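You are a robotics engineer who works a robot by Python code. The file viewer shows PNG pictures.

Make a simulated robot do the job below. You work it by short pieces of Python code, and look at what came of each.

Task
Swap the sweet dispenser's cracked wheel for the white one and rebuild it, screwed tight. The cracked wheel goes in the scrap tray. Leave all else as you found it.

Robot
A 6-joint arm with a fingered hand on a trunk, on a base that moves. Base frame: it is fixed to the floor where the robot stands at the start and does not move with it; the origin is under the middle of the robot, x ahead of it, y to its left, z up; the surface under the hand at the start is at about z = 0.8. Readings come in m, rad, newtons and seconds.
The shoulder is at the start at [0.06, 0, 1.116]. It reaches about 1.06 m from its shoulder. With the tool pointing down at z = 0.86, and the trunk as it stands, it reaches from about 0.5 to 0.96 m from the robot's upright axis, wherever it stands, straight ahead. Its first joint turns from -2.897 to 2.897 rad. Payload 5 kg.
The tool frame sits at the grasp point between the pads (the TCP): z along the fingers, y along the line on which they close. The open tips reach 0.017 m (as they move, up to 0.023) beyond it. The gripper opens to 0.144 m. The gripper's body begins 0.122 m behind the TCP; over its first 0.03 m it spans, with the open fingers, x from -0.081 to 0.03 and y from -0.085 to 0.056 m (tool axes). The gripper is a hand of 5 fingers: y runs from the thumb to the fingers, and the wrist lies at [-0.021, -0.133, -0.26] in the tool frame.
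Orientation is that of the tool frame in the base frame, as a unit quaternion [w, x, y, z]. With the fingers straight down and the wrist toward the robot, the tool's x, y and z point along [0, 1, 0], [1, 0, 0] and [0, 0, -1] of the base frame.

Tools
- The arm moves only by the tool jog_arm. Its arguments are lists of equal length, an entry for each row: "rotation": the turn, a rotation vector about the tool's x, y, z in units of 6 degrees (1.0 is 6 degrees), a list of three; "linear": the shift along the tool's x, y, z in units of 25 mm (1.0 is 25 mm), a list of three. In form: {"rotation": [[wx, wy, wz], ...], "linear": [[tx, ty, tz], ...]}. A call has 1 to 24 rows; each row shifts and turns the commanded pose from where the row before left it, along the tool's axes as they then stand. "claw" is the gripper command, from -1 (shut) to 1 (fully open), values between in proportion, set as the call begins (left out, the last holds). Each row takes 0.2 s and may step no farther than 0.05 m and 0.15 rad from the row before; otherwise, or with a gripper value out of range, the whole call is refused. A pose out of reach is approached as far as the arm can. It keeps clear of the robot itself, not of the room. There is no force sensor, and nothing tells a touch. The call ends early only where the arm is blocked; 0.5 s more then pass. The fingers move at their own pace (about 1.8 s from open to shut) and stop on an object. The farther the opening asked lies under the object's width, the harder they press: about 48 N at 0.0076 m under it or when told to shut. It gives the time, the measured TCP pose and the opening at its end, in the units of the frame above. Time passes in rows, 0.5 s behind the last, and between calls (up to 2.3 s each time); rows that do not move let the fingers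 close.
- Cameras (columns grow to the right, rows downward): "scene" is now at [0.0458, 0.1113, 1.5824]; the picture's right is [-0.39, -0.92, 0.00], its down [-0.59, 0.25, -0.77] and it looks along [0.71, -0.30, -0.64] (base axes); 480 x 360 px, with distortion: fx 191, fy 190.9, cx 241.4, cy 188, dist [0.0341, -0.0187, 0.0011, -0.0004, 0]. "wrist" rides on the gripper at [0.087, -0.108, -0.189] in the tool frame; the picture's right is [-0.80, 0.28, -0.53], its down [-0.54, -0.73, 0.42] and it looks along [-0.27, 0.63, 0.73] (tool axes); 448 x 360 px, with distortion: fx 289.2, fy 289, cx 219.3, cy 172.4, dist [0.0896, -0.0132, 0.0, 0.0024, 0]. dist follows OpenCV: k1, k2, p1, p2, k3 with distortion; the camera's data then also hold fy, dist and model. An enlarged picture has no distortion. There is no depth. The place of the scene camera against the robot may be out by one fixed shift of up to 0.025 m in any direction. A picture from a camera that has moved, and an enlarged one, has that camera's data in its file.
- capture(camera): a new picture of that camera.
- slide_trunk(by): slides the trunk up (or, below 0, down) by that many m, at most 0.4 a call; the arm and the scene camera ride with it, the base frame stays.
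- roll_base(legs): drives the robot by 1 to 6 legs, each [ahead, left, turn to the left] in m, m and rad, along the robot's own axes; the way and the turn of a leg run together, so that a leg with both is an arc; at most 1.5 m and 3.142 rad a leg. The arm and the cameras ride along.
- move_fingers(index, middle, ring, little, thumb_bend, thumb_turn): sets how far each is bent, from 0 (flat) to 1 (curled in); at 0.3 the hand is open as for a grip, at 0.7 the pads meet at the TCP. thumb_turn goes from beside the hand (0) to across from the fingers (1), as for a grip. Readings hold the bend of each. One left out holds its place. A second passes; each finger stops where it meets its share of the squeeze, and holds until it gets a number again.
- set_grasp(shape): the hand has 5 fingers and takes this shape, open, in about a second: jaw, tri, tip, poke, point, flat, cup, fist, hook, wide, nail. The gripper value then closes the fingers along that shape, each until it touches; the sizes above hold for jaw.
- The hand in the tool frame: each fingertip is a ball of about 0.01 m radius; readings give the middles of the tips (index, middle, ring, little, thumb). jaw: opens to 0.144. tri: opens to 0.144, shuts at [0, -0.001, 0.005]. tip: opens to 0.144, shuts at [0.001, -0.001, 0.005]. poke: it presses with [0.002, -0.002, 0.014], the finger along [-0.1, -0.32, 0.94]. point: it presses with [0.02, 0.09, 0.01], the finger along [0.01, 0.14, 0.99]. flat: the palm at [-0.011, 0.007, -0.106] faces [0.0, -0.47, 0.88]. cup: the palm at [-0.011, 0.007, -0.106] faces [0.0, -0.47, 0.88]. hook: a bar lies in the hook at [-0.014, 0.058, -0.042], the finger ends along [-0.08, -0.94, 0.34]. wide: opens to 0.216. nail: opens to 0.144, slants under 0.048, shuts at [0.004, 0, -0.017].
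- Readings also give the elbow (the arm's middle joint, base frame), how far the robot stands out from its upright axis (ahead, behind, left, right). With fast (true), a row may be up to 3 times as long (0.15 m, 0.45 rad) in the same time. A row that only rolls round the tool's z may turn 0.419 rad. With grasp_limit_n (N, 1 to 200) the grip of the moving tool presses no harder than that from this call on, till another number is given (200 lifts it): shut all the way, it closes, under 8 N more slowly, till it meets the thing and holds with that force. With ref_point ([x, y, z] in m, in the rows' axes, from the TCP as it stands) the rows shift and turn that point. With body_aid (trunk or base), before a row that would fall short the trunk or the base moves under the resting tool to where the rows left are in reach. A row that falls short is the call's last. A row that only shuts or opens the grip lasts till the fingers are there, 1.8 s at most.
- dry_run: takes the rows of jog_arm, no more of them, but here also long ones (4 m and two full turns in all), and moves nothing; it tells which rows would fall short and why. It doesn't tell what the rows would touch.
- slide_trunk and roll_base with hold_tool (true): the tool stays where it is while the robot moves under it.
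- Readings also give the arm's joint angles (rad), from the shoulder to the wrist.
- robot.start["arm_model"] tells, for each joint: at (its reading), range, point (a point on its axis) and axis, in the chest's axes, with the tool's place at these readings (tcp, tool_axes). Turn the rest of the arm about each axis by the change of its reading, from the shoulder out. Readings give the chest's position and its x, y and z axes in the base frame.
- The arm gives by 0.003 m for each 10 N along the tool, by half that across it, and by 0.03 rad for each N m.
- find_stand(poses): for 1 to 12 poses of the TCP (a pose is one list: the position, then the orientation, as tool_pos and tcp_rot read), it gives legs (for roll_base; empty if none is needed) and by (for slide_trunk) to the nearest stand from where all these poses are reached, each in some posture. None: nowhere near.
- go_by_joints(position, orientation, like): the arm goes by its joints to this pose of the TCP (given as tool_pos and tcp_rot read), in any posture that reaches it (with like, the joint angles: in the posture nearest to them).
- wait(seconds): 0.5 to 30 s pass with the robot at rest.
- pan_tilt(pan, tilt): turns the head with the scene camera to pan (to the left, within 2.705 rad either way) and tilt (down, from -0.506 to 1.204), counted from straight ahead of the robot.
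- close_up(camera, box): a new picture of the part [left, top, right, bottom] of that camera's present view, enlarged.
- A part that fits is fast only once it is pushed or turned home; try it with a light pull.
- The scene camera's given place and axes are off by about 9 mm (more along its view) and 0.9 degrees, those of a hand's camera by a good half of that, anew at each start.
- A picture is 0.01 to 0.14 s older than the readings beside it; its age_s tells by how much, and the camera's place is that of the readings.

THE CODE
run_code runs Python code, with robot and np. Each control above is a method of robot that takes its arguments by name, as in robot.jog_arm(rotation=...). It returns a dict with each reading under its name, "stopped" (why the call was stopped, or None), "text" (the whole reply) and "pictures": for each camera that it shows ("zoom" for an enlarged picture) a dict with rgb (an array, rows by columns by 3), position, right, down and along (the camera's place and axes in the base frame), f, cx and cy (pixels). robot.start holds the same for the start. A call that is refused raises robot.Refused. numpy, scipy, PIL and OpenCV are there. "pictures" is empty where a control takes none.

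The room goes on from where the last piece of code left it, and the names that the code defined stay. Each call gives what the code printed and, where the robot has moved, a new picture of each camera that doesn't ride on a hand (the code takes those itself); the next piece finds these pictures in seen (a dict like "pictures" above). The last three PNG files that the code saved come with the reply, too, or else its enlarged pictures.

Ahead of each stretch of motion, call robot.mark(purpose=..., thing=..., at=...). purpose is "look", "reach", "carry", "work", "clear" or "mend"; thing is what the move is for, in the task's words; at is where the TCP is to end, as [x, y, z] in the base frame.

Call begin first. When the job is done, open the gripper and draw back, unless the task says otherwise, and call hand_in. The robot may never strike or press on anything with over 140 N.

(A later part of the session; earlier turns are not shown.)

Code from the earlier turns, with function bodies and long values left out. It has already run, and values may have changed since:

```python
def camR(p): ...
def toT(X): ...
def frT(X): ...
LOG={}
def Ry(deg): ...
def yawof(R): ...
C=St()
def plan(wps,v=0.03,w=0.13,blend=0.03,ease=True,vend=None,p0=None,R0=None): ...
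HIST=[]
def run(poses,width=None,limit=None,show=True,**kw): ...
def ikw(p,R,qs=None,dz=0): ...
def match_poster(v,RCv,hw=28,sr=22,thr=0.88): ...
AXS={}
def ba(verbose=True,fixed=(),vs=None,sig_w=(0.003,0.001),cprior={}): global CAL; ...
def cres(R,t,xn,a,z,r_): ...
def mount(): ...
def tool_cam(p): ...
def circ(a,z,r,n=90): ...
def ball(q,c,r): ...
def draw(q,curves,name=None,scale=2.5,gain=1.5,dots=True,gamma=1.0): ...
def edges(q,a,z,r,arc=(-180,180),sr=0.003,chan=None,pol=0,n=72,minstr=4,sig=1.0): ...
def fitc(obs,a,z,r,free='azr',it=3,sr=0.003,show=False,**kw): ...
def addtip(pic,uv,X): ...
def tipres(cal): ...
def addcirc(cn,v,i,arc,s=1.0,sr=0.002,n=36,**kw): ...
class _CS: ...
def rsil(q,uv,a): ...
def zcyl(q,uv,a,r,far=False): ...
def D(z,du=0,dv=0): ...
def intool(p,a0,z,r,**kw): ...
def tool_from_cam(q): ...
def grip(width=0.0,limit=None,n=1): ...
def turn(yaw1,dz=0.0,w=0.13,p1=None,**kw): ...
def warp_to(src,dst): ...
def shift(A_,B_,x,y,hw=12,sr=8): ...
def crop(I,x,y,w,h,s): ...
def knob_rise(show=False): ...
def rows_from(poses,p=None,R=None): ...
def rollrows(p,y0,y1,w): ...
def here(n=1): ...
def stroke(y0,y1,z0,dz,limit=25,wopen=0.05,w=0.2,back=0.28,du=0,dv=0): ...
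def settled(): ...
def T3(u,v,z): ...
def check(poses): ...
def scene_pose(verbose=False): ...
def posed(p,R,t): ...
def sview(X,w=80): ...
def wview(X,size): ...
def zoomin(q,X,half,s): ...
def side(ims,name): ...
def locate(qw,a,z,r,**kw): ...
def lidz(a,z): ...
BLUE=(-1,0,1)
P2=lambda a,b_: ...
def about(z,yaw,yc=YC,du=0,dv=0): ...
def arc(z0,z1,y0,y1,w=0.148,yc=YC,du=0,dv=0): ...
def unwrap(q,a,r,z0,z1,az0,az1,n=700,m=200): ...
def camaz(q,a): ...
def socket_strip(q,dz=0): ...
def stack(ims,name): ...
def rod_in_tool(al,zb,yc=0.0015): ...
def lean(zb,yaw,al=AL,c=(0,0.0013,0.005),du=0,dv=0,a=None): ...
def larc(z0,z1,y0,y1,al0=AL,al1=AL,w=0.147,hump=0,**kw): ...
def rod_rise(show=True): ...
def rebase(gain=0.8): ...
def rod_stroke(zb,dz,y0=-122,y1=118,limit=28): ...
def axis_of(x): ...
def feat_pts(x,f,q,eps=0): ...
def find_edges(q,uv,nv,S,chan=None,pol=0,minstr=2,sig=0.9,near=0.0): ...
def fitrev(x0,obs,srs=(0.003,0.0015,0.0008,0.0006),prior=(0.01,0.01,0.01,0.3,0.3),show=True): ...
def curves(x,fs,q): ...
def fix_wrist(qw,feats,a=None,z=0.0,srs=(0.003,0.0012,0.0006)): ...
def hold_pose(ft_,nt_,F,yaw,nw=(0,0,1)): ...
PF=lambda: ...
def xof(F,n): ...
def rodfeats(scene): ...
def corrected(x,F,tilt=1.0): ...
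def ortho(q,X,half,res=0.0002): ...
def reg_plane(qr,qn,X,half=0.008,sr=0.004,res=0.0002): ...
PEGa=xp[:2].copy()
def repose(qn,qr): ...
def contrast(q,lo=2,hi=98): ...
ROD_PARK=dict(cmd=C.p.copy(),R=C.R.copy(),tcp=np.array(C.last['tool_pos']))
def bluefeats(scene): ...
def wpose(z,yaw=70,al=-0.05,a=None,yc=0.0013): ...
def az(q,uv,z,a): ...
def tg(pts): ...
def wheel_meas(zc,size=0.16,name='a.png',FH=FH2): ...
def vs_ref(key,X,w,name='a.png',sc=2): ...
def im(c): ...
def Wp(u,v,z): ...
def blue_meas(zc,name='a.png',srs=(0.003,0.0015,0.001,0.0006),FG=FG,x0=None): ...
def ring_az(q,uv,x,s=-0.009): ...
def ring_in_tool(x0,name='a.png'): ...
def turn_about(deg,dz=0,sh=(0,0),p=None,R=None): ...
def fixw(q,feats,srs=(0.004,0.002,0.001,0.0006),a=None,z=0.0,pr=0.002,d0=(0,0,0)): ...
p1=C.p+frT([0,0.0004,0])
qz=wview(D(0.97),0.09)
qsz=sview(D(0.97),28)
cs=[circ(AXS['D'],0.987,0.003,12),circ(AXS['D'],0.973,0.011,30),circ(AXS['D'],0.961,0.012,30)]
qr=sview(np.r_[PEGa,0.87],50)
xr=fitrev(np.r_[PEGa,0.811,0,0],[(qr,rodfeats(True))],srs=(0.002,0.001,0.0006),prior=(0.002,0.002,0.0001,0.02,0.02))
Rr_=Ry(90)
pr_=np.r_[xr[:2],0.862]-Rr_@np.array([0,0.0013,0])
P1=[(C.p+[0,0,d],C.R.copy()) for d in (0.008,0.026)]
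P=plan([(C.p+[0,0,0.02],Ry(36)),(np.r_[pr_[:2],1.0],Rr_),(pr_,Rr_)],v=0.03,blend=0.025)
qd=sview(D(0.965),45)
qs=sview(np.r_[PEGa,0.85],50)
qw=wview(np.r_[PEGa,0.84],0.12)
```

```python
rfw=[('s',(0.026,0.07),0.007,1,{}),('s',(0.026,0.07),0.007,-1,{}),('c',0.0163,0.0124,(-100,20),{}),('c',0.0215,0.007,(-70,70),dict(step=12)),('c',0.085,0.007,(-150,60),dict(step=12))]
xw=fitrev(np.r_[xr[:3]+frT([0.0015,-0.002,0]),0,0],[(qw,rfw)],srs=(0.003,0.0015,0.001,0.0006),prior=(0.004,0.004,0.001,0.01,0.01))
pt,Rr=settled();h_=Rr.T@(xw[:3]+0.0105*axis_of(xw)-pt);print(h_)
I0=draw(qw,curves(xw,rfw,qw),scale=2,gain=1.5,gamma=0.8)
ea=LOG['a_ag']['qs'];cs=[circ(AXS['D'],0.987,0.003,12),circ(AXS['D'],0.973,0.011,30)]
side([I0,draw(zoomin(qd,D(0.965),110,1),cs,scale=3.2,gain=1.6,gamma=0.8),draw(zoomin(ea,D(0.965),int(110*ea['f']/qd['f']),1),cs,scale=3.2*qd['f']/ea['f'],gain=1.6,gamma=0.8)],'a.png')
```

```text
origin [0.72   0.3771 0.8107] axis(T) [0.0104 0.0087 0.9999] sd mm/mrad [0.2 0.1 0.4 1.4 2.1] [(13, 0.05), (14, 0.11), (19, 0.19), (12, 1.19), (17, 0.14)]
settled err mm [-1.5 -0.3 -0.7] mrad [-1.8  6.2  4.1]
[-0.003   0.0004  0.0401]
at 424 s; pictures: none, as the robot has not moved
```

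```python
side([draw(zoomin(qd,D(0.965),110,1),cs,scale=3.2,gain=1.6,gamma=0.8),draw(zoomin(ea,D(0.965),int(110*ea['f']/qd['f']),1),cs,scale=3.2*qd['f']/ea['f'],gain=1.6,gamma=0.8)],'b.png')
pg=C.p+C.R@np.array([-0.0022,-0.0004,0])-[0,0,0.0345]
run([(C.p+(pg-C.p)*np.array([s1,s1,s2]),C.R.copy()) for s1,s2 in ((0.6,0.2),(1,0.5),(1,0.78),(1,0.94),(1,1))])
qs=sview(np.r_[PEGa,0.85],50); qw=wview(np.r_[PEGa,0.84],0.12)
rfw=[('s',(0.026,0.05),0.007,1,{}),('s',(0.026,0.065),0.007,-1,{}),('c',0.0163,0.0124,(-100,10),{}),('c',0.0215,0.007,(-70,50),dict(step=12))]
xw=fitrev(np.r_[xr[:3],xw[3:]],[(qw,rfw)],srs=(0.003,0.0015,0.001,0.0006),prior=(0.004,0.004,0.001,0.01,0.01))
pt,Rr=settled();h_=Rr.T@(xw[:3]+0.0105*axis_of(xw)-pt);print(h_)
side([draw(qs,curves(xr,rodfeats(True),qs),scale=2,gain=1.5,gamma=0.8),draw(qw,curves(xw,rfw,qw),scale=2,gain=1.5,gamma=0.8)],'a.png')
```

```text
t 424.8 cmdT [0.7211 0.3768 0.8275] yaw 90.0 err mm(T) [-1.7 -0.2 -0.3] rot mrad(T) [-2.8  3.5  2.3] w 0.0356 bend [0.59, 0.59, 0.95, 0.96, 0.6, 1.0] q [-0.274, 0.606, 0.0, 1.857, 0.759, 0.888, -2.302] chestz 1.1158
origin [0.7196 0.3777 0.8108] axis(T) [0.0112 0.0082 0.9999] sd mm/mrad [0.3 0.2 0.5 4.  6.6] [(14, 0.04), (14, 0.1), (19, 0.17), (6, 1.54)]
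settled err mm [-2.6 -0.2  0.5] mrad [-3.8  5.4  3.8]
[-0.0013  0.0011  0.0067]
at 425 s; pictures: scene, b.png, a.png
```

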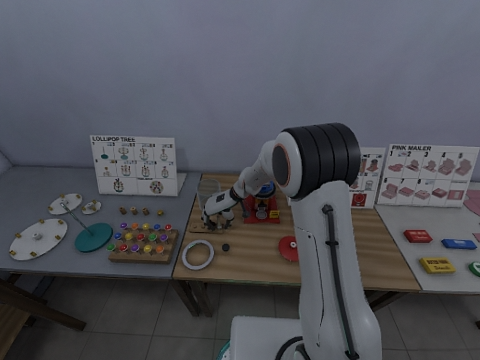

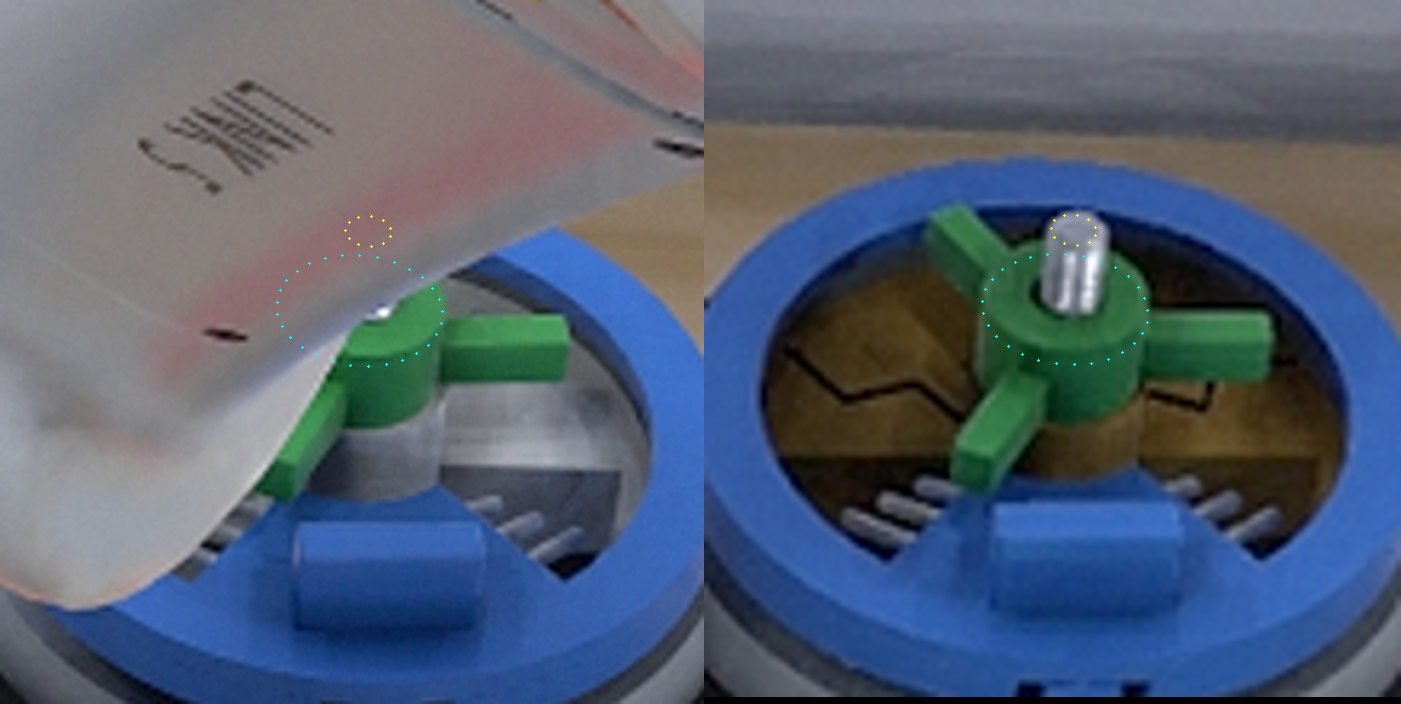

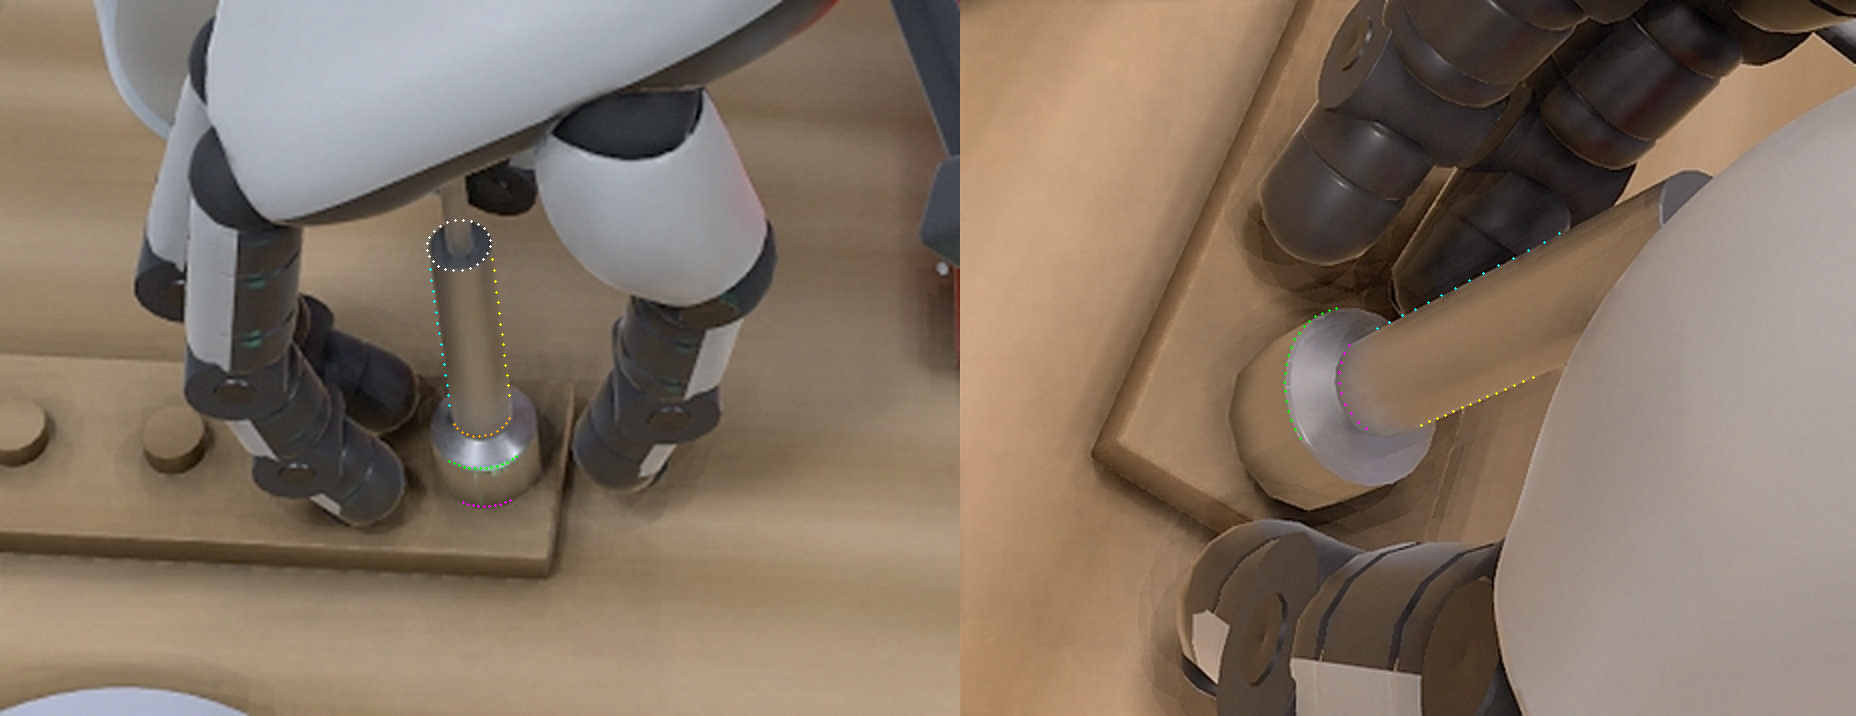

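```python
p1=C.p+frT([0.0009,0,-0.0012])
run([(p1,C.R.copy())]*2,width=0.0,limit=28)
print(C.last['fingertips'])
qs=sview(np.r_[PEGa,0.85],50); qw=wview(np.r_[PEGa,0.84],0.12)
rfs=[('s',(0.026,0.078),0.007,1,{}),('s',(0.026,0.078),0.007,-1,{}),('c',0.0163,0.0124,(-35,35),{}),('c',0.0215,0.007,(-70,70),dict(step=12)),('c',0.085,0.007,(-130,130),dict(step=15))]
rfw=[('s',(0.03,0.05),0.007,1,{}),('s',(0.026,0.065),0.007,-1,{}),('c',0.0163,0.0124,(-60,10),{})]
x=fitrev(np.r_[xr[:3],0,0],[(qs,rfs),(qw,rfw)],srs=(0.003,0.0015,0.001,0.0006),prior=(0.004,0.004,0.001,0.1,0.1));settled()
side([draw(qs,curves(x,rfs,qs),scale=2,gain=1.5,gamma=0.8),draw(qw,curves(x,rfw,qw),scale=2,gain=1.5,gamma=0.8)],'a.png')
```

```text
t 425.7 cmdT [0.722  0.3768 0.8263] yaw 90.0 err mm(T) [-1.7 -0.6  1.7] rot mrad(T) [0.8 6.3 2.3] w 0.0132 bend [0.65, 0.65, 0.95, 0.96, 0.65, 1.0] q [-0.272, 0.611, 0.0, 1.852, 0.761, 0.892, -2.306] chestz 1.1158
[[0.0129, 0.0179, 0.0073], [-0.0135, 0.018, 0.0064], [-0.0354, -0.0094, -0.0788], [-0.0515, -0.0125, -0.0886], [0.0006, -0.0213, 0.0044]]
origin [0.7195 0.3783 0.8082] axis(T) [0.0262 0.0074 0.9996] sd mm/mrad [0.1 0.1 0.2 1.9 2.1] [(9, 0.47), (14, 0.2), (9, 0.66), (10, 0.39), (17, 0.25), (14, 0.23), (14, 0.72), (12, 0.48)]
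settled err mm [-2.8 -0.2  1.3] mrad [1.6 5.8 3. ]
at 426 s; pictures: scene, a.png
```

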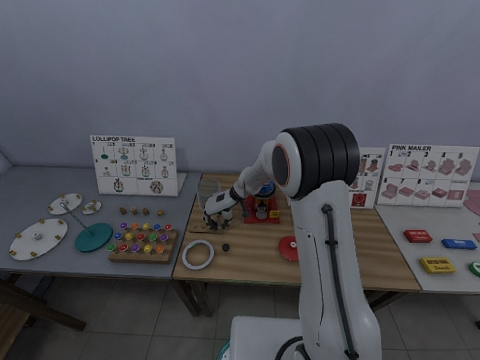

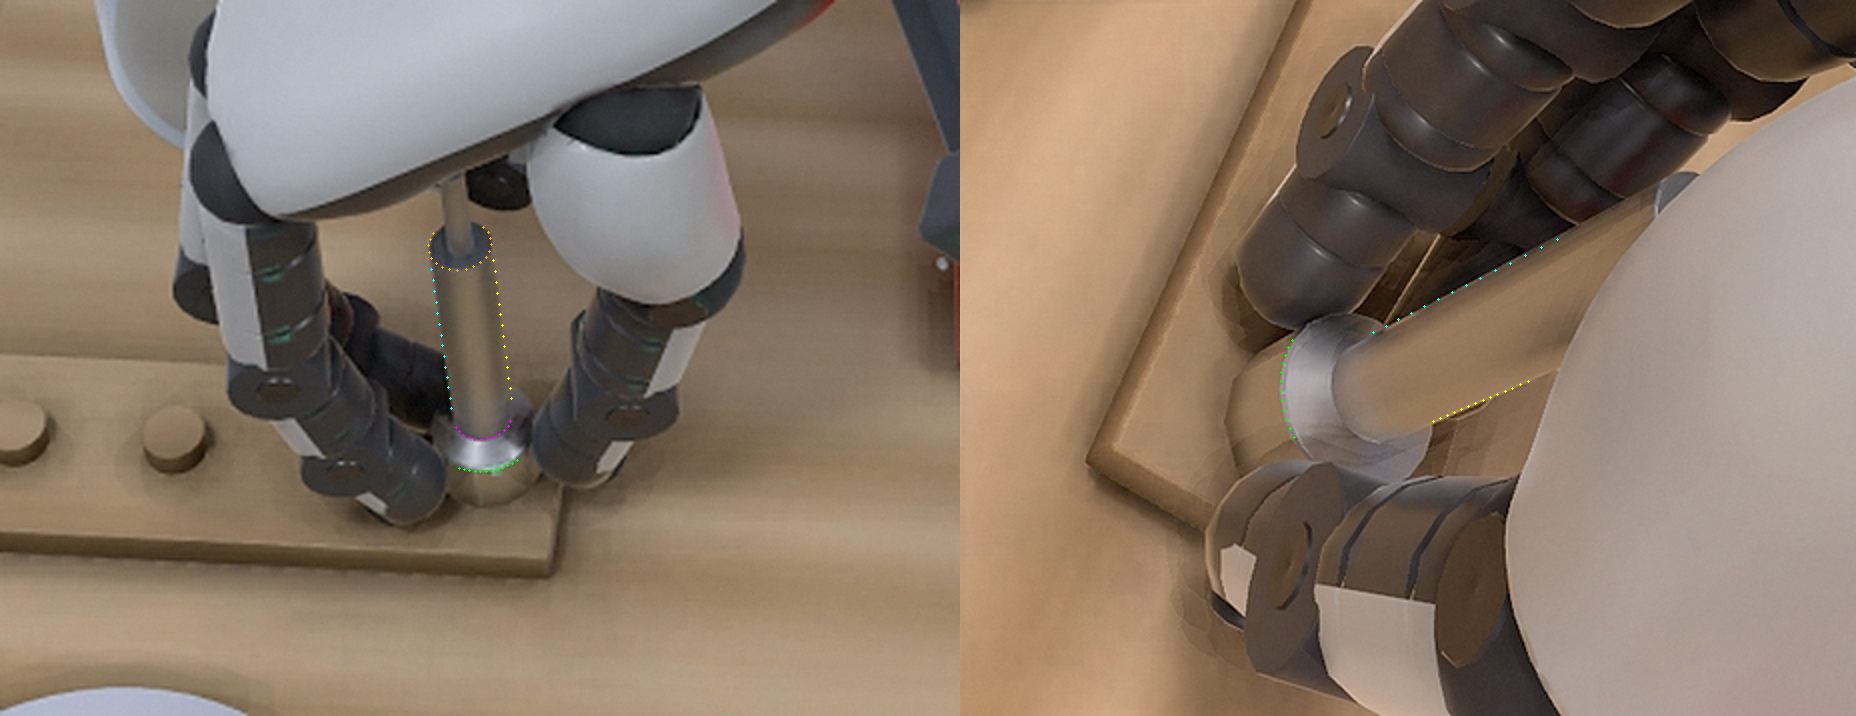

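```python
run([(C.p+[0,0,0.0015],C.R.copy())]*2)
print(C.last['fingertips'])
qs=sview(np.r_[PEGa,0.85],50); qw=wview(np.r_[PEGa,0.84],0.12)
x=fitrev(np.r_[xr[:3],0,0],[(qs,rfs),(qw,rfw)],srs=(0.003,0.0015,0.001,0.0006),prior=(0.004,0.004,0.001,0.1,0.1));settled()
side([draw(qs,curves(x,rfs,qs),scale=2,gain=1.5,gamma=0.8),draw(qw,curves(x,rfw,qw),scale=2,gain=1.5,gamma=0.8)],'a.png')
for h in HIST:
    if 250<h[2]['t']<310 and h[2]['width']<0.03: 
        print(h[2]['t'],toT(h[0]),round(yawof(h[1]),1),h[2]['width'],np.round(h[2]['fingertips'][:2]+h[2]['fingertips'][4:],4).tolist())
```

```text
t 426.6 cmdT [0.722  0.3768 0.8278] yaw 90.0 err mm(T) [-1.1  0.3 -0.4] rot mrad(T) [-3.2  5.5  4.2] w 0.0118 bend [0.67, 0.67, 0.99, 1.0, 0.66, 1.0] q [-0.274, 0.611, 0.0, 1.852, 0.757, 0.89, -2.302] chestz 1.1157
[[0.0137, 0.015, 0.0066], [-0.0133, 0.0158, 0.0046], [-0.0351, -0.0089, -0.0868], [-0.051, -0.0103, -0.0948], [-0.0003, -0.0179, 0.003]]
origin [0.7222 0.3791 0.8085] axis(T) [0.0039 0.0461 0.9989] sd mm/mrad [0.1 0.1 0.2 1.7 1.8] [(14, 0.4), (13, 0.18), (12, 1.24), (4, 0.41), (17, 0.24), (14, 0.3), (14, 0.25), (12, 0.2)]
settled err mm [-1.   0.3 -0.7] mrad [-2.2  4.3  3.7]
262.3 [0.8777 0.1897 0.9961] 65.0 0.0123 [[0.0124, 0.0166, 0.006], [-0.0117, 0.015, 0.0063], [-0.0007, -0.018, 0.0036]]
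264.1 [0.8782 0.1897 0.9966] 118.0 0.0124 [[0.0124, 0.0166, 0.006], [-0.0117, 0.015, 0.0063], [-0.0003, -0.0185, 0.0033]]
278.4 [0.8777 0.1897 0.9974] 65.0 0.0139 [[0.0134, 0.0165, 0.0056], [-0.0131, 0.0164, 0.0041], [0.0, -0.0176, 0.0043]]
280.1 [0.8782 0.1897 0.9978] 118.0 0.0138 [[0.0134, 0.0165, 0.0056], [-0.0131, 0.0164, 0.0041], [0.0, -0.0176, 0.0043]]
292.1 [0.8781 0.1897 0.9985] 105.0 0.0152 [[0.0123, 0.0152, 0.0049], [-0.0128, 0.0171, 0.0049], [0.0003, -0.0173, 0.0028]]
294.8 [0.801  0.298  1.0428] 92.0 0.0155 [[0.0131, 0.0166, 0.0065], [-0.0139, 0.0165, 0.0038], [0.0003, -0.0173, 0.0028]]
297.2 [0.7193 0.3764 0.8558] 90.0 0.0145 [[0.0122, 0.016, 0.0055], [-0.0139, 0.0165, 0.0038], [0.0007, -0.0175, 0.004]]
298.6 [0.7232 0.3761 0.8364] 90.0 0.0145 [[0.0122, 0.016, 0.0055], [-0.0139, 0.0165, 0.0038], [0.0007, -0.0175, 0.004]]
299.9 [0.7231 0.3766 0.8245] 90.0 0.0154 [[0.0128, 0.0153, 0.0048], [-0.0139, 0.0165, 0.0038], [0.0007, -0.0175, 0.004]]
301.0 [0.7215 0.3761 0.838 ] 90.0 0.0153 [[0.0128, 0.0153, 0.0048], [-0.0139, 0.0165, 0.0038], [0.0007, -0.0175, 0.004]]
302.8 [0.7204 0.3758 0.8303] 90.0 0.0153 [[0.0128, 0.0153, 0.0048], [-0.0139, 0.0165, 0.0038], [0.0007, -0.0175, 0.004]]
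303.7 [0.7204 0.3758 0.8271] 90.0 0.0153 [[0.0128, 0.0153, 0.0048], [-0.0139, 0.0165, 0.0038], [0.0007, -0.0175, 0.004]]
305.4 [0.7204 0.3758 0.8271] 90.0 0.0246 [[0.0122, 0.0224, 0.0063], [-0.0137, 0.023, 0.0052], [0.0005, -0.024, 0.0038]]
at 427 s; pictures: scene, a.png
```

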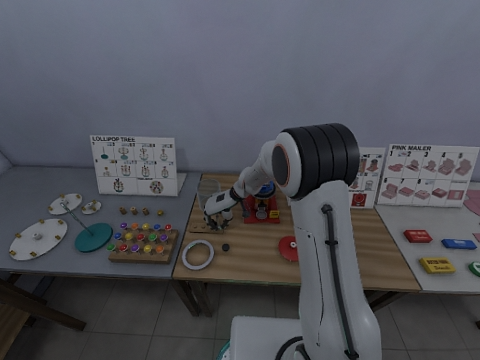

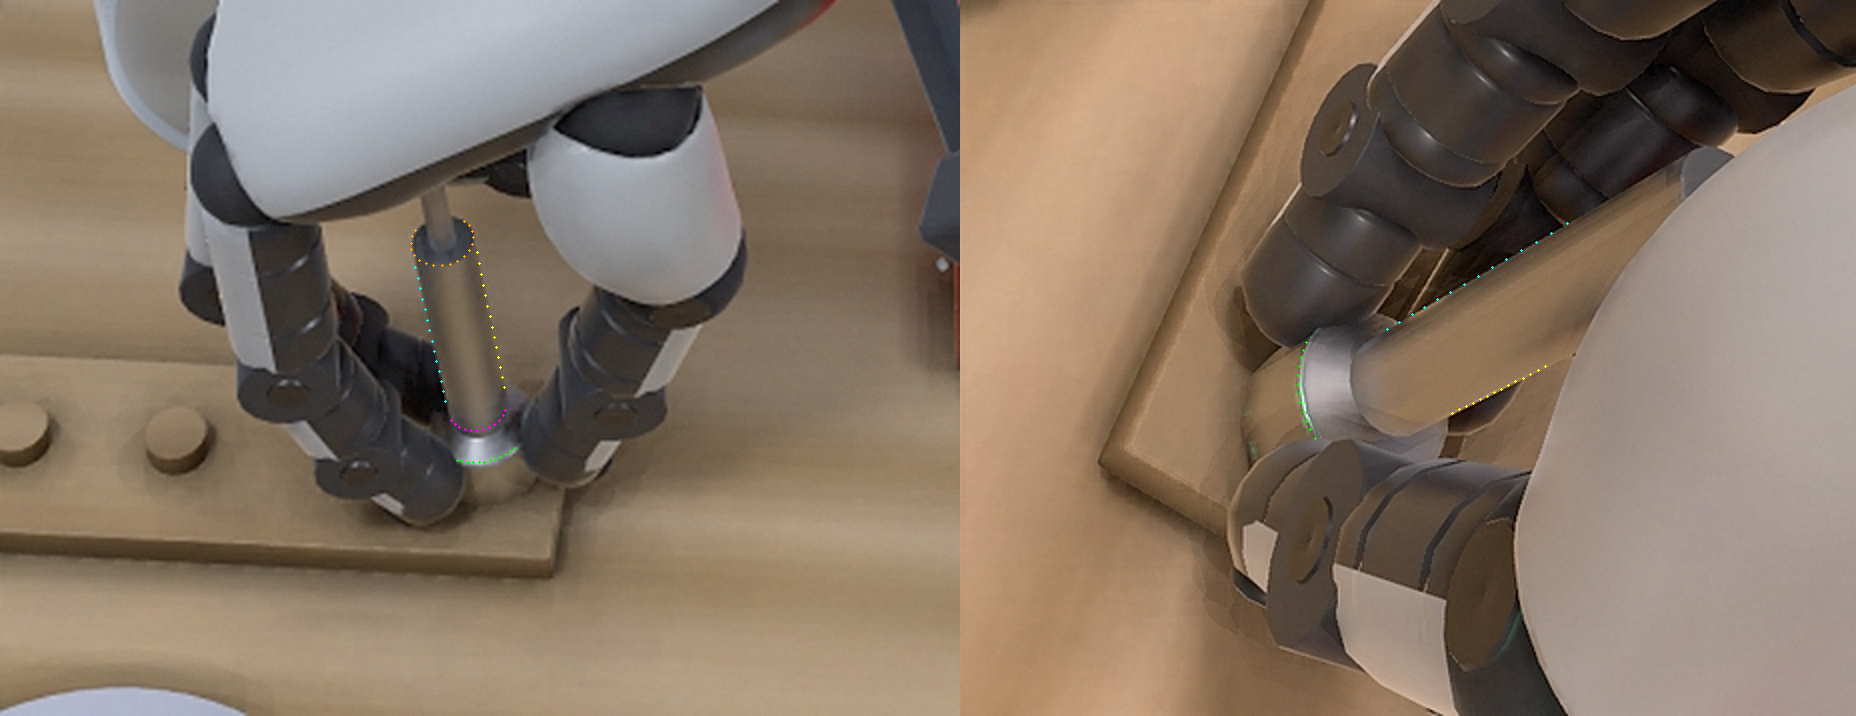

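```python
robot.mark(purpose='carry',thing='rod',at=list(map(float,D(0.998))))
for al in (-0.046,0.0,0.14):
    qq=np.array([0.1,0.6,0,1.4,0.3,1.4,-2.2]);out=[]
    for yw in range(120,-131,-10):
        qq,e=ikw(*lean(0.992,yw,al),qq);out.append((yw,round(qq[5],2),round(e,3)))
    print(al,[(a,float(b_),float(c)) for a,b_,c in out])
run([(C.p+frT([-0.0005,0,d]),C.R.copy()) for d in (0.003,0.008,0.014,0.021)])
qs=sview(np.r_[PEGa,0.86],50); qw=wview(np.r_[PEGa,0.855],0.12)
x=fitrev(np.r_[x[:3]+[0,0,0.021]+frT([-0.0015,0,0.002]),x[3:]],[(qs,rfs),(qw,rfw)],srs=(0.003,0.0015,0.001,0.0006),prior=(0.004,0.004,0.001,0.1,0.1));pt,Rr=settled()
print(Rr.T@(x[:3]-pt),Rr.T@axis_of(x))
side([draw(qs,curves(x,rfs,qs),scale=2,gain=1.5,gamma=0.8),draw(qw,curves(x,rfw,qw),scale=2,gain=1.5,gamma=0.8)],'a.png')
```

```text
-0.046 [(120, 2.25, 0.0), (110, 2.02, 0.0), (100, 1.81, 0.0), (90, 1.62, 0.0), (80, 1.44, 0.0), (70, 1.26, 0.0), (60, 1.09, 0.0), (50, 0.91, 0.0), (40, 0.74, 0.0), (30, 0.58, 0.0), (20, 0.44, 0.0), (10, 0.35, 0.0), (0, 0.36, 0.0), (-10, 0.46, 0.0), (-20, 0.61, 0.0), (-30, 0.77, 0.0), (-40, 0.95, 0.0), (-50, 1.12, 0.0), (-60, 1.3, 0.0), (-70, 1.47, 0.0), (-80, 1.65, 0.0), (-90, 1.84, 0.0), (-100, 2.03, 0.0), (-110, 2.24, 0.0), (-120, 2.5, 0.0), (-130, 2.86, 0.002)]
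0.0 [(120, 2.18, 0.0), (110, 1.97, 0.0), (100, 1.78, 0.0), (90, 1.6, 0.0), (80, 1.43, 0.0), (70, 1.26, 0.0), (60, 1.09, 0.0), (50, 0.93, 0.0), (40, 0.77, 0.0), (30, 0.63, 0.0), (20, 0.5, 0.0), (10, 0.43, 0.0), (0, 0.43, 0.0), (-10, 0.52, 0.0), (-20, 0.64, 0.0), (-30, 0.79, 0.0), (-40, 0.96, 0.0), (-50, 1.12, 0.0), (-60, 1.29, 0.0), (-70, 1.45, 0.0), (-80, 1.62, 0.0), (-90, 1.8, 0.0), (-100, 1.98, 0.0), (-110, 2.17, 0.0), (-120, 2.39, 0.0), (-130, 2.67, 0.0)]
0.14 [(120, 1.99, 0.0), (110, 1.84, 0.0), (100, 1.7, 0.0), (90, 1.55, 0.0), (80, 1.41, 0.0), (70, 1.27, 0.0), (60, 1.14, 0.0), (50, 1.01, 0.0), (40, 0.9, 0.0), (30, 0.8, 0.0), (20, 0.72, 0.0), (10, 0.68, 0.0), (0, 0.68, 0.0), (-10, 0.72, 0.0), (-20, 0.79, 0.0), (-30, 0.9, 0.0), (-40, 1.01, 0.0), (-50, 1.14, 0.0), (-60, 1.27, 0.0), (-70, 1.41, 0.0), (-80, 1.55, 0.0), (-90, 1.69, 0.0), (-100, 1.83, 0.0), (-110, 1.97, 0.0), (-120, 2.11, 0.0), (-130, 2.25, 0.0)]
t 427.9 cmdT [0.7215 0.3768 0.8488] yaw 90.0 err mm(T) [-1.8 -0.1  1. ] rot mrad(T) [-2.8  3.5  4.2] w 0.0118 bend [0.67, 0.67, 1.0, 1.0, 0.66, 1.0] q [-0.272, 0.565, 0.0, 1.859, 0.717, 0.915, -2.265] chestz 1.1157
origin [0.7215 0.3782 0.8291] axis(T) [0.0088 0.0509 0.9987] sd mm/mrad [0.1 0.1 0.2 1.6 1.9] [(14, 0.23), (14, 0.21), (12, 0.36), (3, 0.1), (17, 0.25), (14, 0.54), (13, 0.44), (12, 0.18)]
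settled err mm [-1.7 -1.2  0.2] mrad [-3.1  3.7  2.5]
[-0.0018  0.0027  0.0199] [-0.0052  0.0478 -0.9988]
at 428 s; pictures: scene, a.png
```

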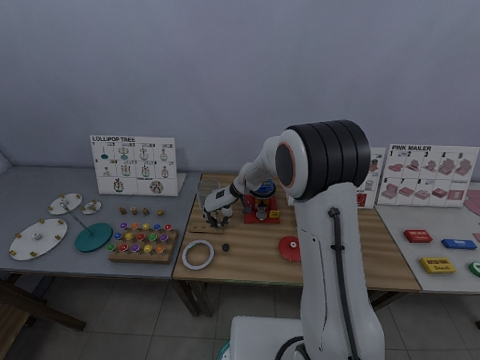

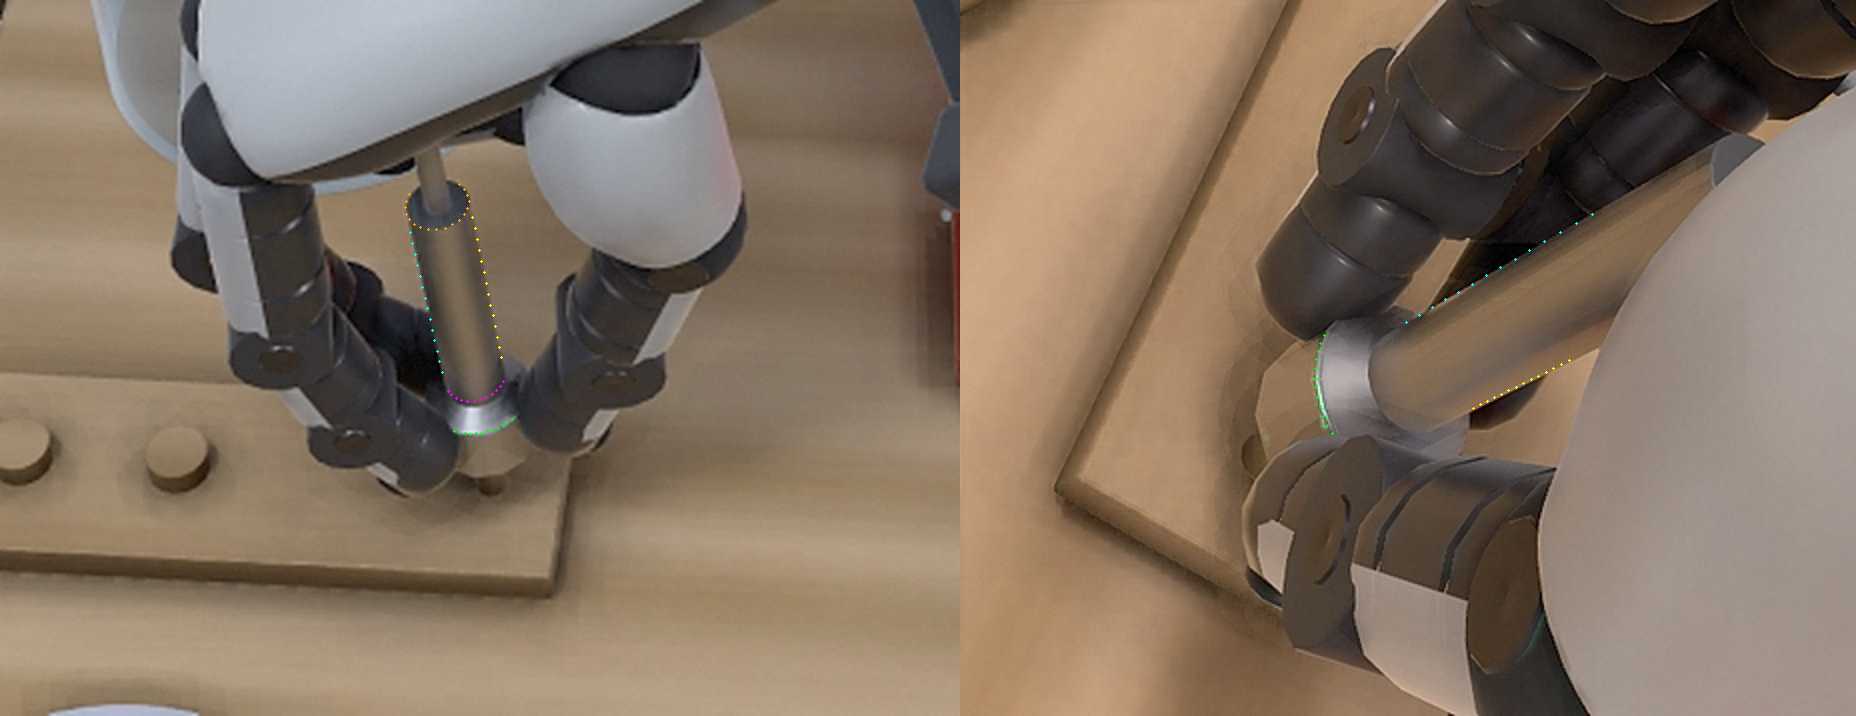

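```python
ft_=np.array([-0.0008,0.0012,0.0175]);nt_=np.array([-0.005,0.048,-0.9988])
pe,Re=hold_pose(ft_,nt_,D(0.994),98)
P=plan([(C.p+frT([0.005,-0.01,0.11]),C.R.copy()),(T3(0.82,0.26,1.03),Re),(pe+[0,0,0.025],Re),(pe,Re)],v=0.027,blend=0.025)
check(P);run(P);scene_pose()
qs=sview(D(1.01),50); qw0=wview(D(0.985),0.15)
BRING=np.r_[D(0.955,-0.002,0.0001),0,0]
side([draw(qs,[circ(AXS['D'],0.987,0.003,12)],scale=2,gain=1.5,gamma=0.8),draw(qw0,curves(BRING,[('c',0,0.0398,(-180,180),{}),('c',0,0.05,(-180,180),{})],qw0)+[circ(AXS['D'],0.987,0.003,12),circ(AXS['D'],0.9306,0.054)],scale=2,gain=1.5,gamma=0.8)],'a.png')
```

```text
rows 16 ik err 0.0000 lo [-0.27  0.4   0.    1.07  0.1   0.93 -2.48] hi [ 0.08  0.77  0.    1.85  0.7   1.83 -2.13]
t 431.5 cmdT [0.8773 0.1881 1.0114] yaw 98.0 err mm(T) [-0.1  0.   0.3] rot mrad(T) [0.7 1.4 0.5] w 0.0117 bend [0.67, 0.67, 1.0, 1.0, 0.66, 1.0] q [0.082, 0.768, 0.0, 1.086, 0.119, 1.792, -2.482] chestz 1.1159
at 431 s; pictures: scene, a.png
```

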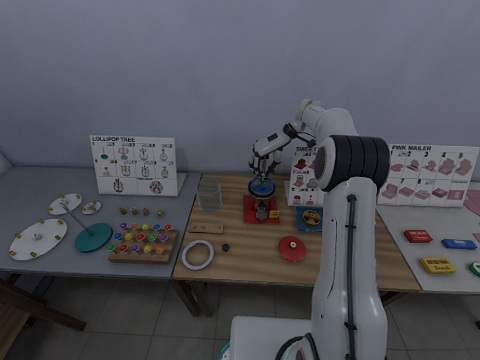

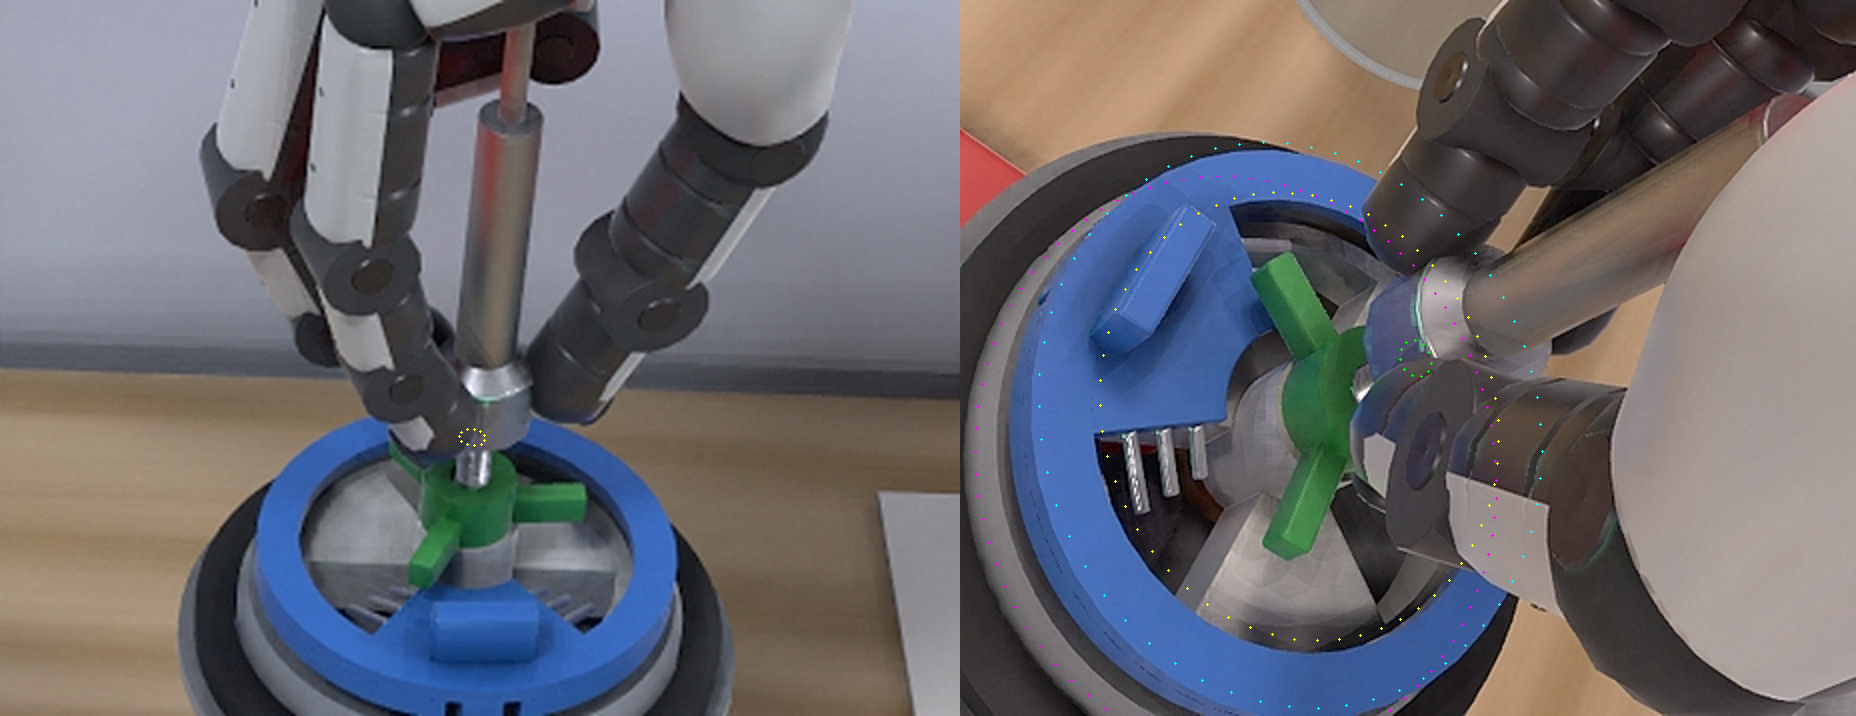

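```python
bw4=[('c',0,0.0398,[(-125,-85),(-5,100)],dict(chan=BLUE,pol=1,minstr=4,step=4)),('c',-0.009,0.05,[(-25,55)],dict(chan=BLUE,pol=-1,minstr=4,step=4)),('c',0,0.05,[(-130,-90)],dict(chan=BLUE,pol=-1,minstr=4,step=4))]
xbw=fitrev(np.r_[BRING[:3]+frT([0,-0.002,-0.001]),0,0],[(qw0,bw4)],srs=(0.004,0.002,0.001,0.0006),prior=(0.01,0.01,0.01,0.001,0.001))
d0=toT(xbw[:3]-BRING[:3]);print(d0)
FG3=[('c',0.9306,0.054,(-70,20),dict(chan=(1,1,1),pol=-1,minstr=2,step=4))]
xg=fitrev(np.r_[np.r_[AXS['D'],0]+frT(d0),0,0],[(qw0,FG3)],srs=(0.0015,0.001,0.0006),prior=(0.01,0.01,0.0002,1e-5,1e-5))
qw=posed(qw0,camR(qw0),qw0['position']-frT(d0))
print('hand err',toT(tool_from_cam(qw)[0]-C.p))
rfs=[('s',(0.026,0.078),0.007,1,{}),('s',(0.026,0.078),0.007,-1,{}),('c',0.0163,0.0124,(-15,60),{}),('c',0.0215,0.007,(-60,70),dict(step=12)),('c',0.085,0.007,(-130,130),dict(step=15)),('c',0.0003,0.0122,(20,80),{})]
rfw=[('s',(0.03,0.05),0.007,1,{}),('s',(0.026,0.065),0.007,-1,{}),('c',0.0163,0.0124,(-60,10),{}),('c',0.0003,0.0122,(-70,-15),{})]
x=fitrev(np.r_[D(0.994,0,-0.001),0,0],[(qs,rfs),(qw,rfw)],srs=(0.003,0.0015,0.001,0.0006),prior=(0.004,0.004,0.002,0.1,0.1))
print('foot off',toT(x[:3]-D(0.994))*1e3)
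side([draw(qs,curves(x,rfs,qs),scale=2,gain=1.5,gamma=0.8),draw(qw,curves(x,rfw,qw)+curves(BRING,bw4,qw)+[circ(AXS['D'],0.9306,0.054),circ(AXS['D'],0.974,0.011,30)],scale=2,gain=1.5,gamma=0.8)],'a.png')
```

```text
origin [0.8753 0.1876 0.956 ] axis(T) [-0.0035  0.0084  1.    ] sd mm/mrad [0.1 0.1 0.2 3.4 0.8] [(35, 0.17), (16, 0.22), (10, 0.21)]
[-0.0007 -0.0028  0.001 ]
origin [0.8768 0.1883 0.001 ] axis(T) [-0.  0.  1.] sd mm/mrad [0.1 0.1 0.2 0.  0. ] [(18, 0.19)]
hand err [-0.0001  0.0018 -0.0025]
origin [0.8759 0.1899 0.9951] axis(T) [ 0.0143 -0.0008  0.9999] sd mm/mrad [0.1 0.1 0.1 1.9 2.2] [(14, 0.08), (14, 0.05), (12, 0.35), (1, 1.62), (18, 0.31), (10, 0.18), (13, 0.27), (13, 0.41), (10, 1.34), (4, 1.25)]
foot off [-2.073  -0.3956  1.1258]
at 431 s; pictures: a.png
```

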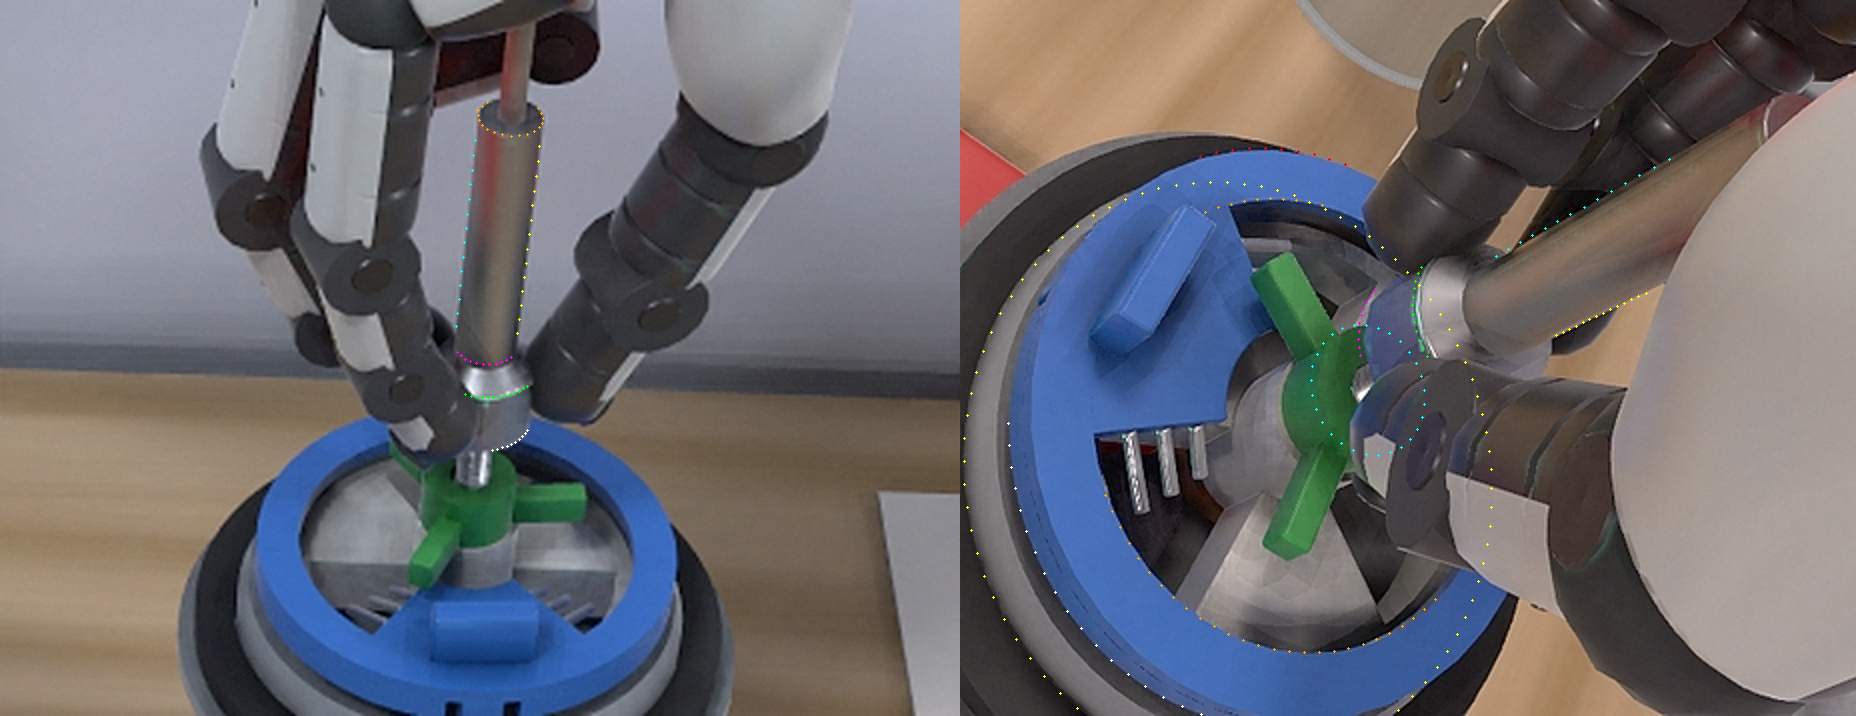

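```python
xm=x.copy();xm[:3]+=frT([0.0005,0,-0.0005])
p_,R_=corrected(xm,D(0.9888))
run([(C.p+(p_-C.p)*np.array([1,1,0.45]),R_),(p_,R_)])
def rod_meas(zf,name='a.png',BR=None):
    qs=sview(D(zf+0.02),50); qw0=wview(D(0.985),0.15)
    xbw=fitrev(np.r_[BRING[:3],0,0],[(qw0,bw4)],srs=(0.005,0.003,0.002,0.001,0.0006),prior=(0.01,0.01,0.01,0.001,0.001),show=False)
    d0=xbw[:3]-BRING[:3]
    xg=fitrev(np.r_[np.r_[AXS['D'],0]+d0,0,0],[(qw0,FG3)],srs=(0.0015,0.001,0.0006),prior=(0.01,0.01,0.0002,1e-5,1e-5),show=False);d1=xg[:3]-np.r_[AXS['D'],0]
    print('ring shift',np.round(toT(-d0)*1e3,1),'gasket shift',np.round(toT(-d1)*1e3,1))
    qw=posed(qw0,camR(qw0),qw0['position']-0.5*(d0+d1))
    x=fitrev(np.r_[D(zf),0,0],[(qs,rfs),(qw,rfw)],srs=(0.003,0.0015,0.001,0.0006),prior=(0.004,0.004,0.002,0.1,0.1))
    print('foot off',np.round(toT(x[:3]-D(zf))*1e3,2))
    qsz=sview(D(0.99),22);qz=repose(wview(D(0.985),0.06),qw)
    sh=[circ(AXS['D'],0.976,0.004,24),circ(AXS['D'],0.974,0.011,30)]
    side([draw(qsz,curves(x,rfs,qsz)+sh,scale=2,gain=1.6,gamma=0.8),draw(qz,curves(x,rfw,qz)+sh,scale=2,gain=1.6,gamma=0.8)],name)
    return x,qs,qw
BRING=np.r_[D(0.9547,-0.0016,0.0001),0,0]
x,qs,qw=rod_meas(0.9888)
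```

```text
t 432.2 cmdT [0.8787 0.1885 1.0056] yaw 98.0 err mm(T) [ 1.  -1.2 -0.6] rot mrad(T) [0.9 3.1 0.2] w 0.0118 bend [0.67, 0.67, 1.0, 1.0, 0.66, 1.0] q [0.082, 0.766, 0.0, 1.101, 0.133, 1.765, -2.485] chestz 1.1158
ring shift [ 1.1  3.2 -1.6] gasket shift [ 1.2  2.5 -1.6]
origin [0.879  0.1898 0.9899] axis(T) [-0.0097  0.0014  1.    ] sd mm/mrad [0.1 0.1 0.1 1.7 1.8] [(14, 0.06), (14, 0.12), (12, 0.98), (1, 1.69), (18, 0.28), (9, 0.96), (14, 0.42), (14, 0.2), (12, 0.32), (8, 0.45)]
foot off [ 1.01 -0.47  1.05]
at 432 s; pictures: scene, a.png
```

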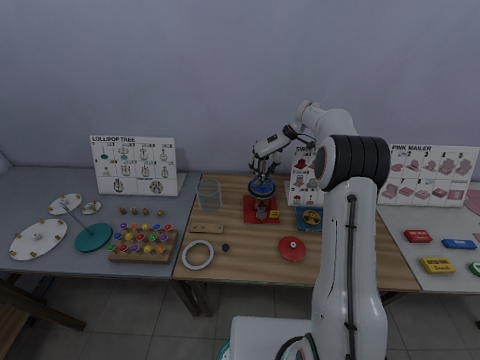

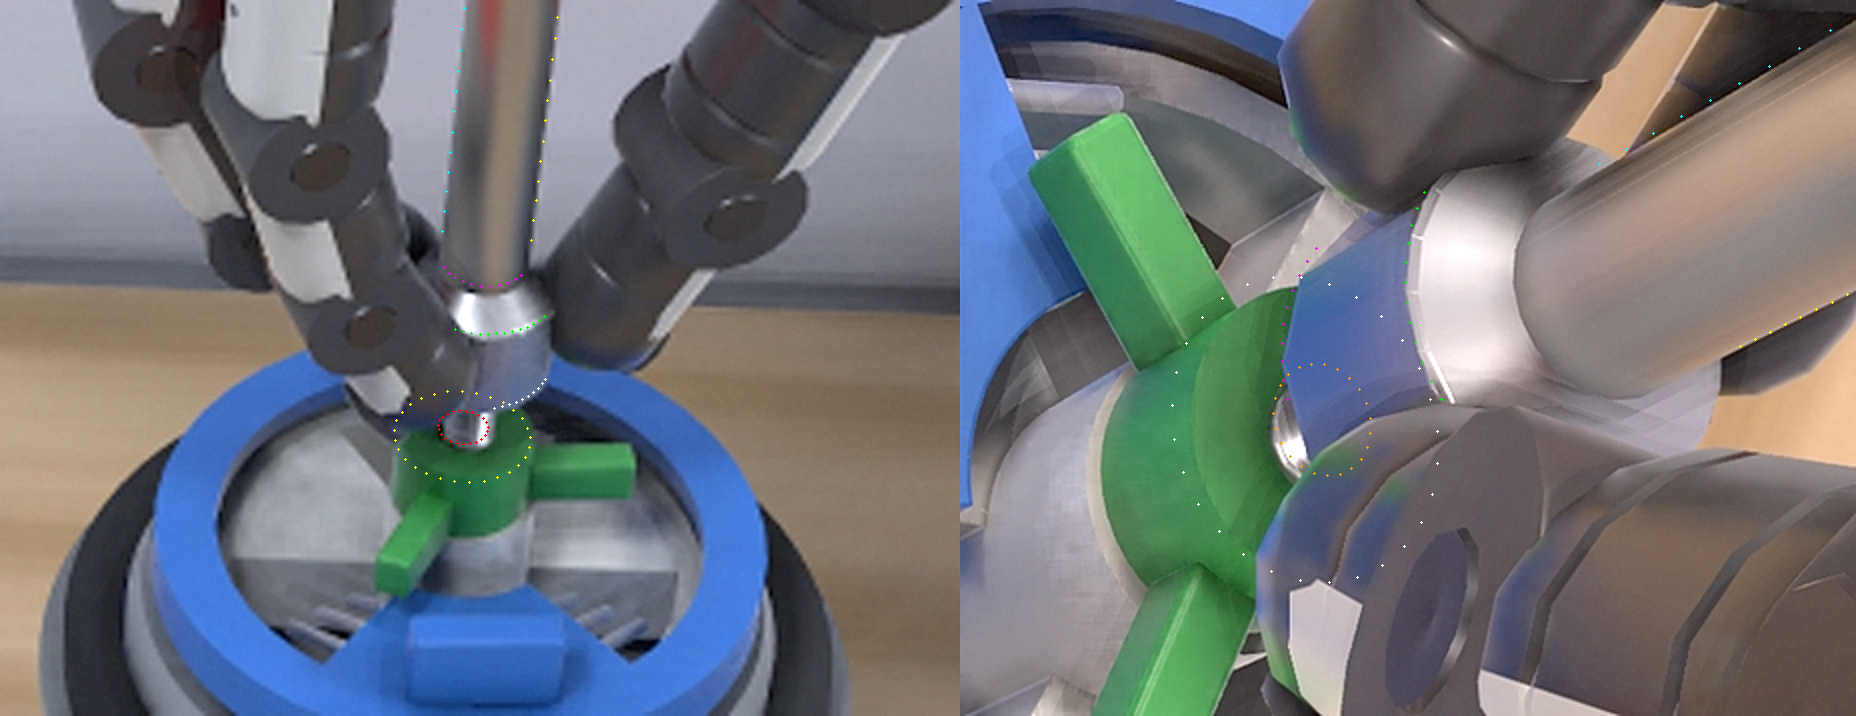

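```python
p1=C.p+frT([-0.0008,0.0001,0])
run([(p1-[0,0,d],C.R.copy()) for d in (0.001,0.0035,0.006)]);settled()
x,qs,qw=rod_meas(0.984)
```

```text
t 433.1 cmdT [0.8779 0.1886 0.9996] yaw 98.0 err mm(T) [ 1.   0.  -1.4] rot mrad(T) [0.9 3.1 0.2] w 0.0118 bend [0.67, 0.67, 1.0, 1.0, 0.66, 1.0] q [0.084, 0.768, 0.0, 1.114, 0.14, 1.752, -2.489] chestz 1.1158
settled err mm [ 0.9 -0.3  0.3] mrad [ 0.1  4.  -0. ]
ring shift [-0.   1.2 -2.6] gasket shift [ 0.1  0.5 -2.6]
origin [0.8783 0.1894 0.9835] axis(T) [-0.0049  0.0023  1.    ] sd mm/mrad [0.1 0.1 0.1 1.6 1.6] [(14, 0.07), (14, 0.1), (11, 0.74), 0, (18, 0.27), (10, 0.8), (14, 0.35), (14, 0.21), (12, 0.13), (9, 0.92)]
foot off [ 0.39 -0.82 -0.52]
at 433 s; pictures: scene, a.png
```

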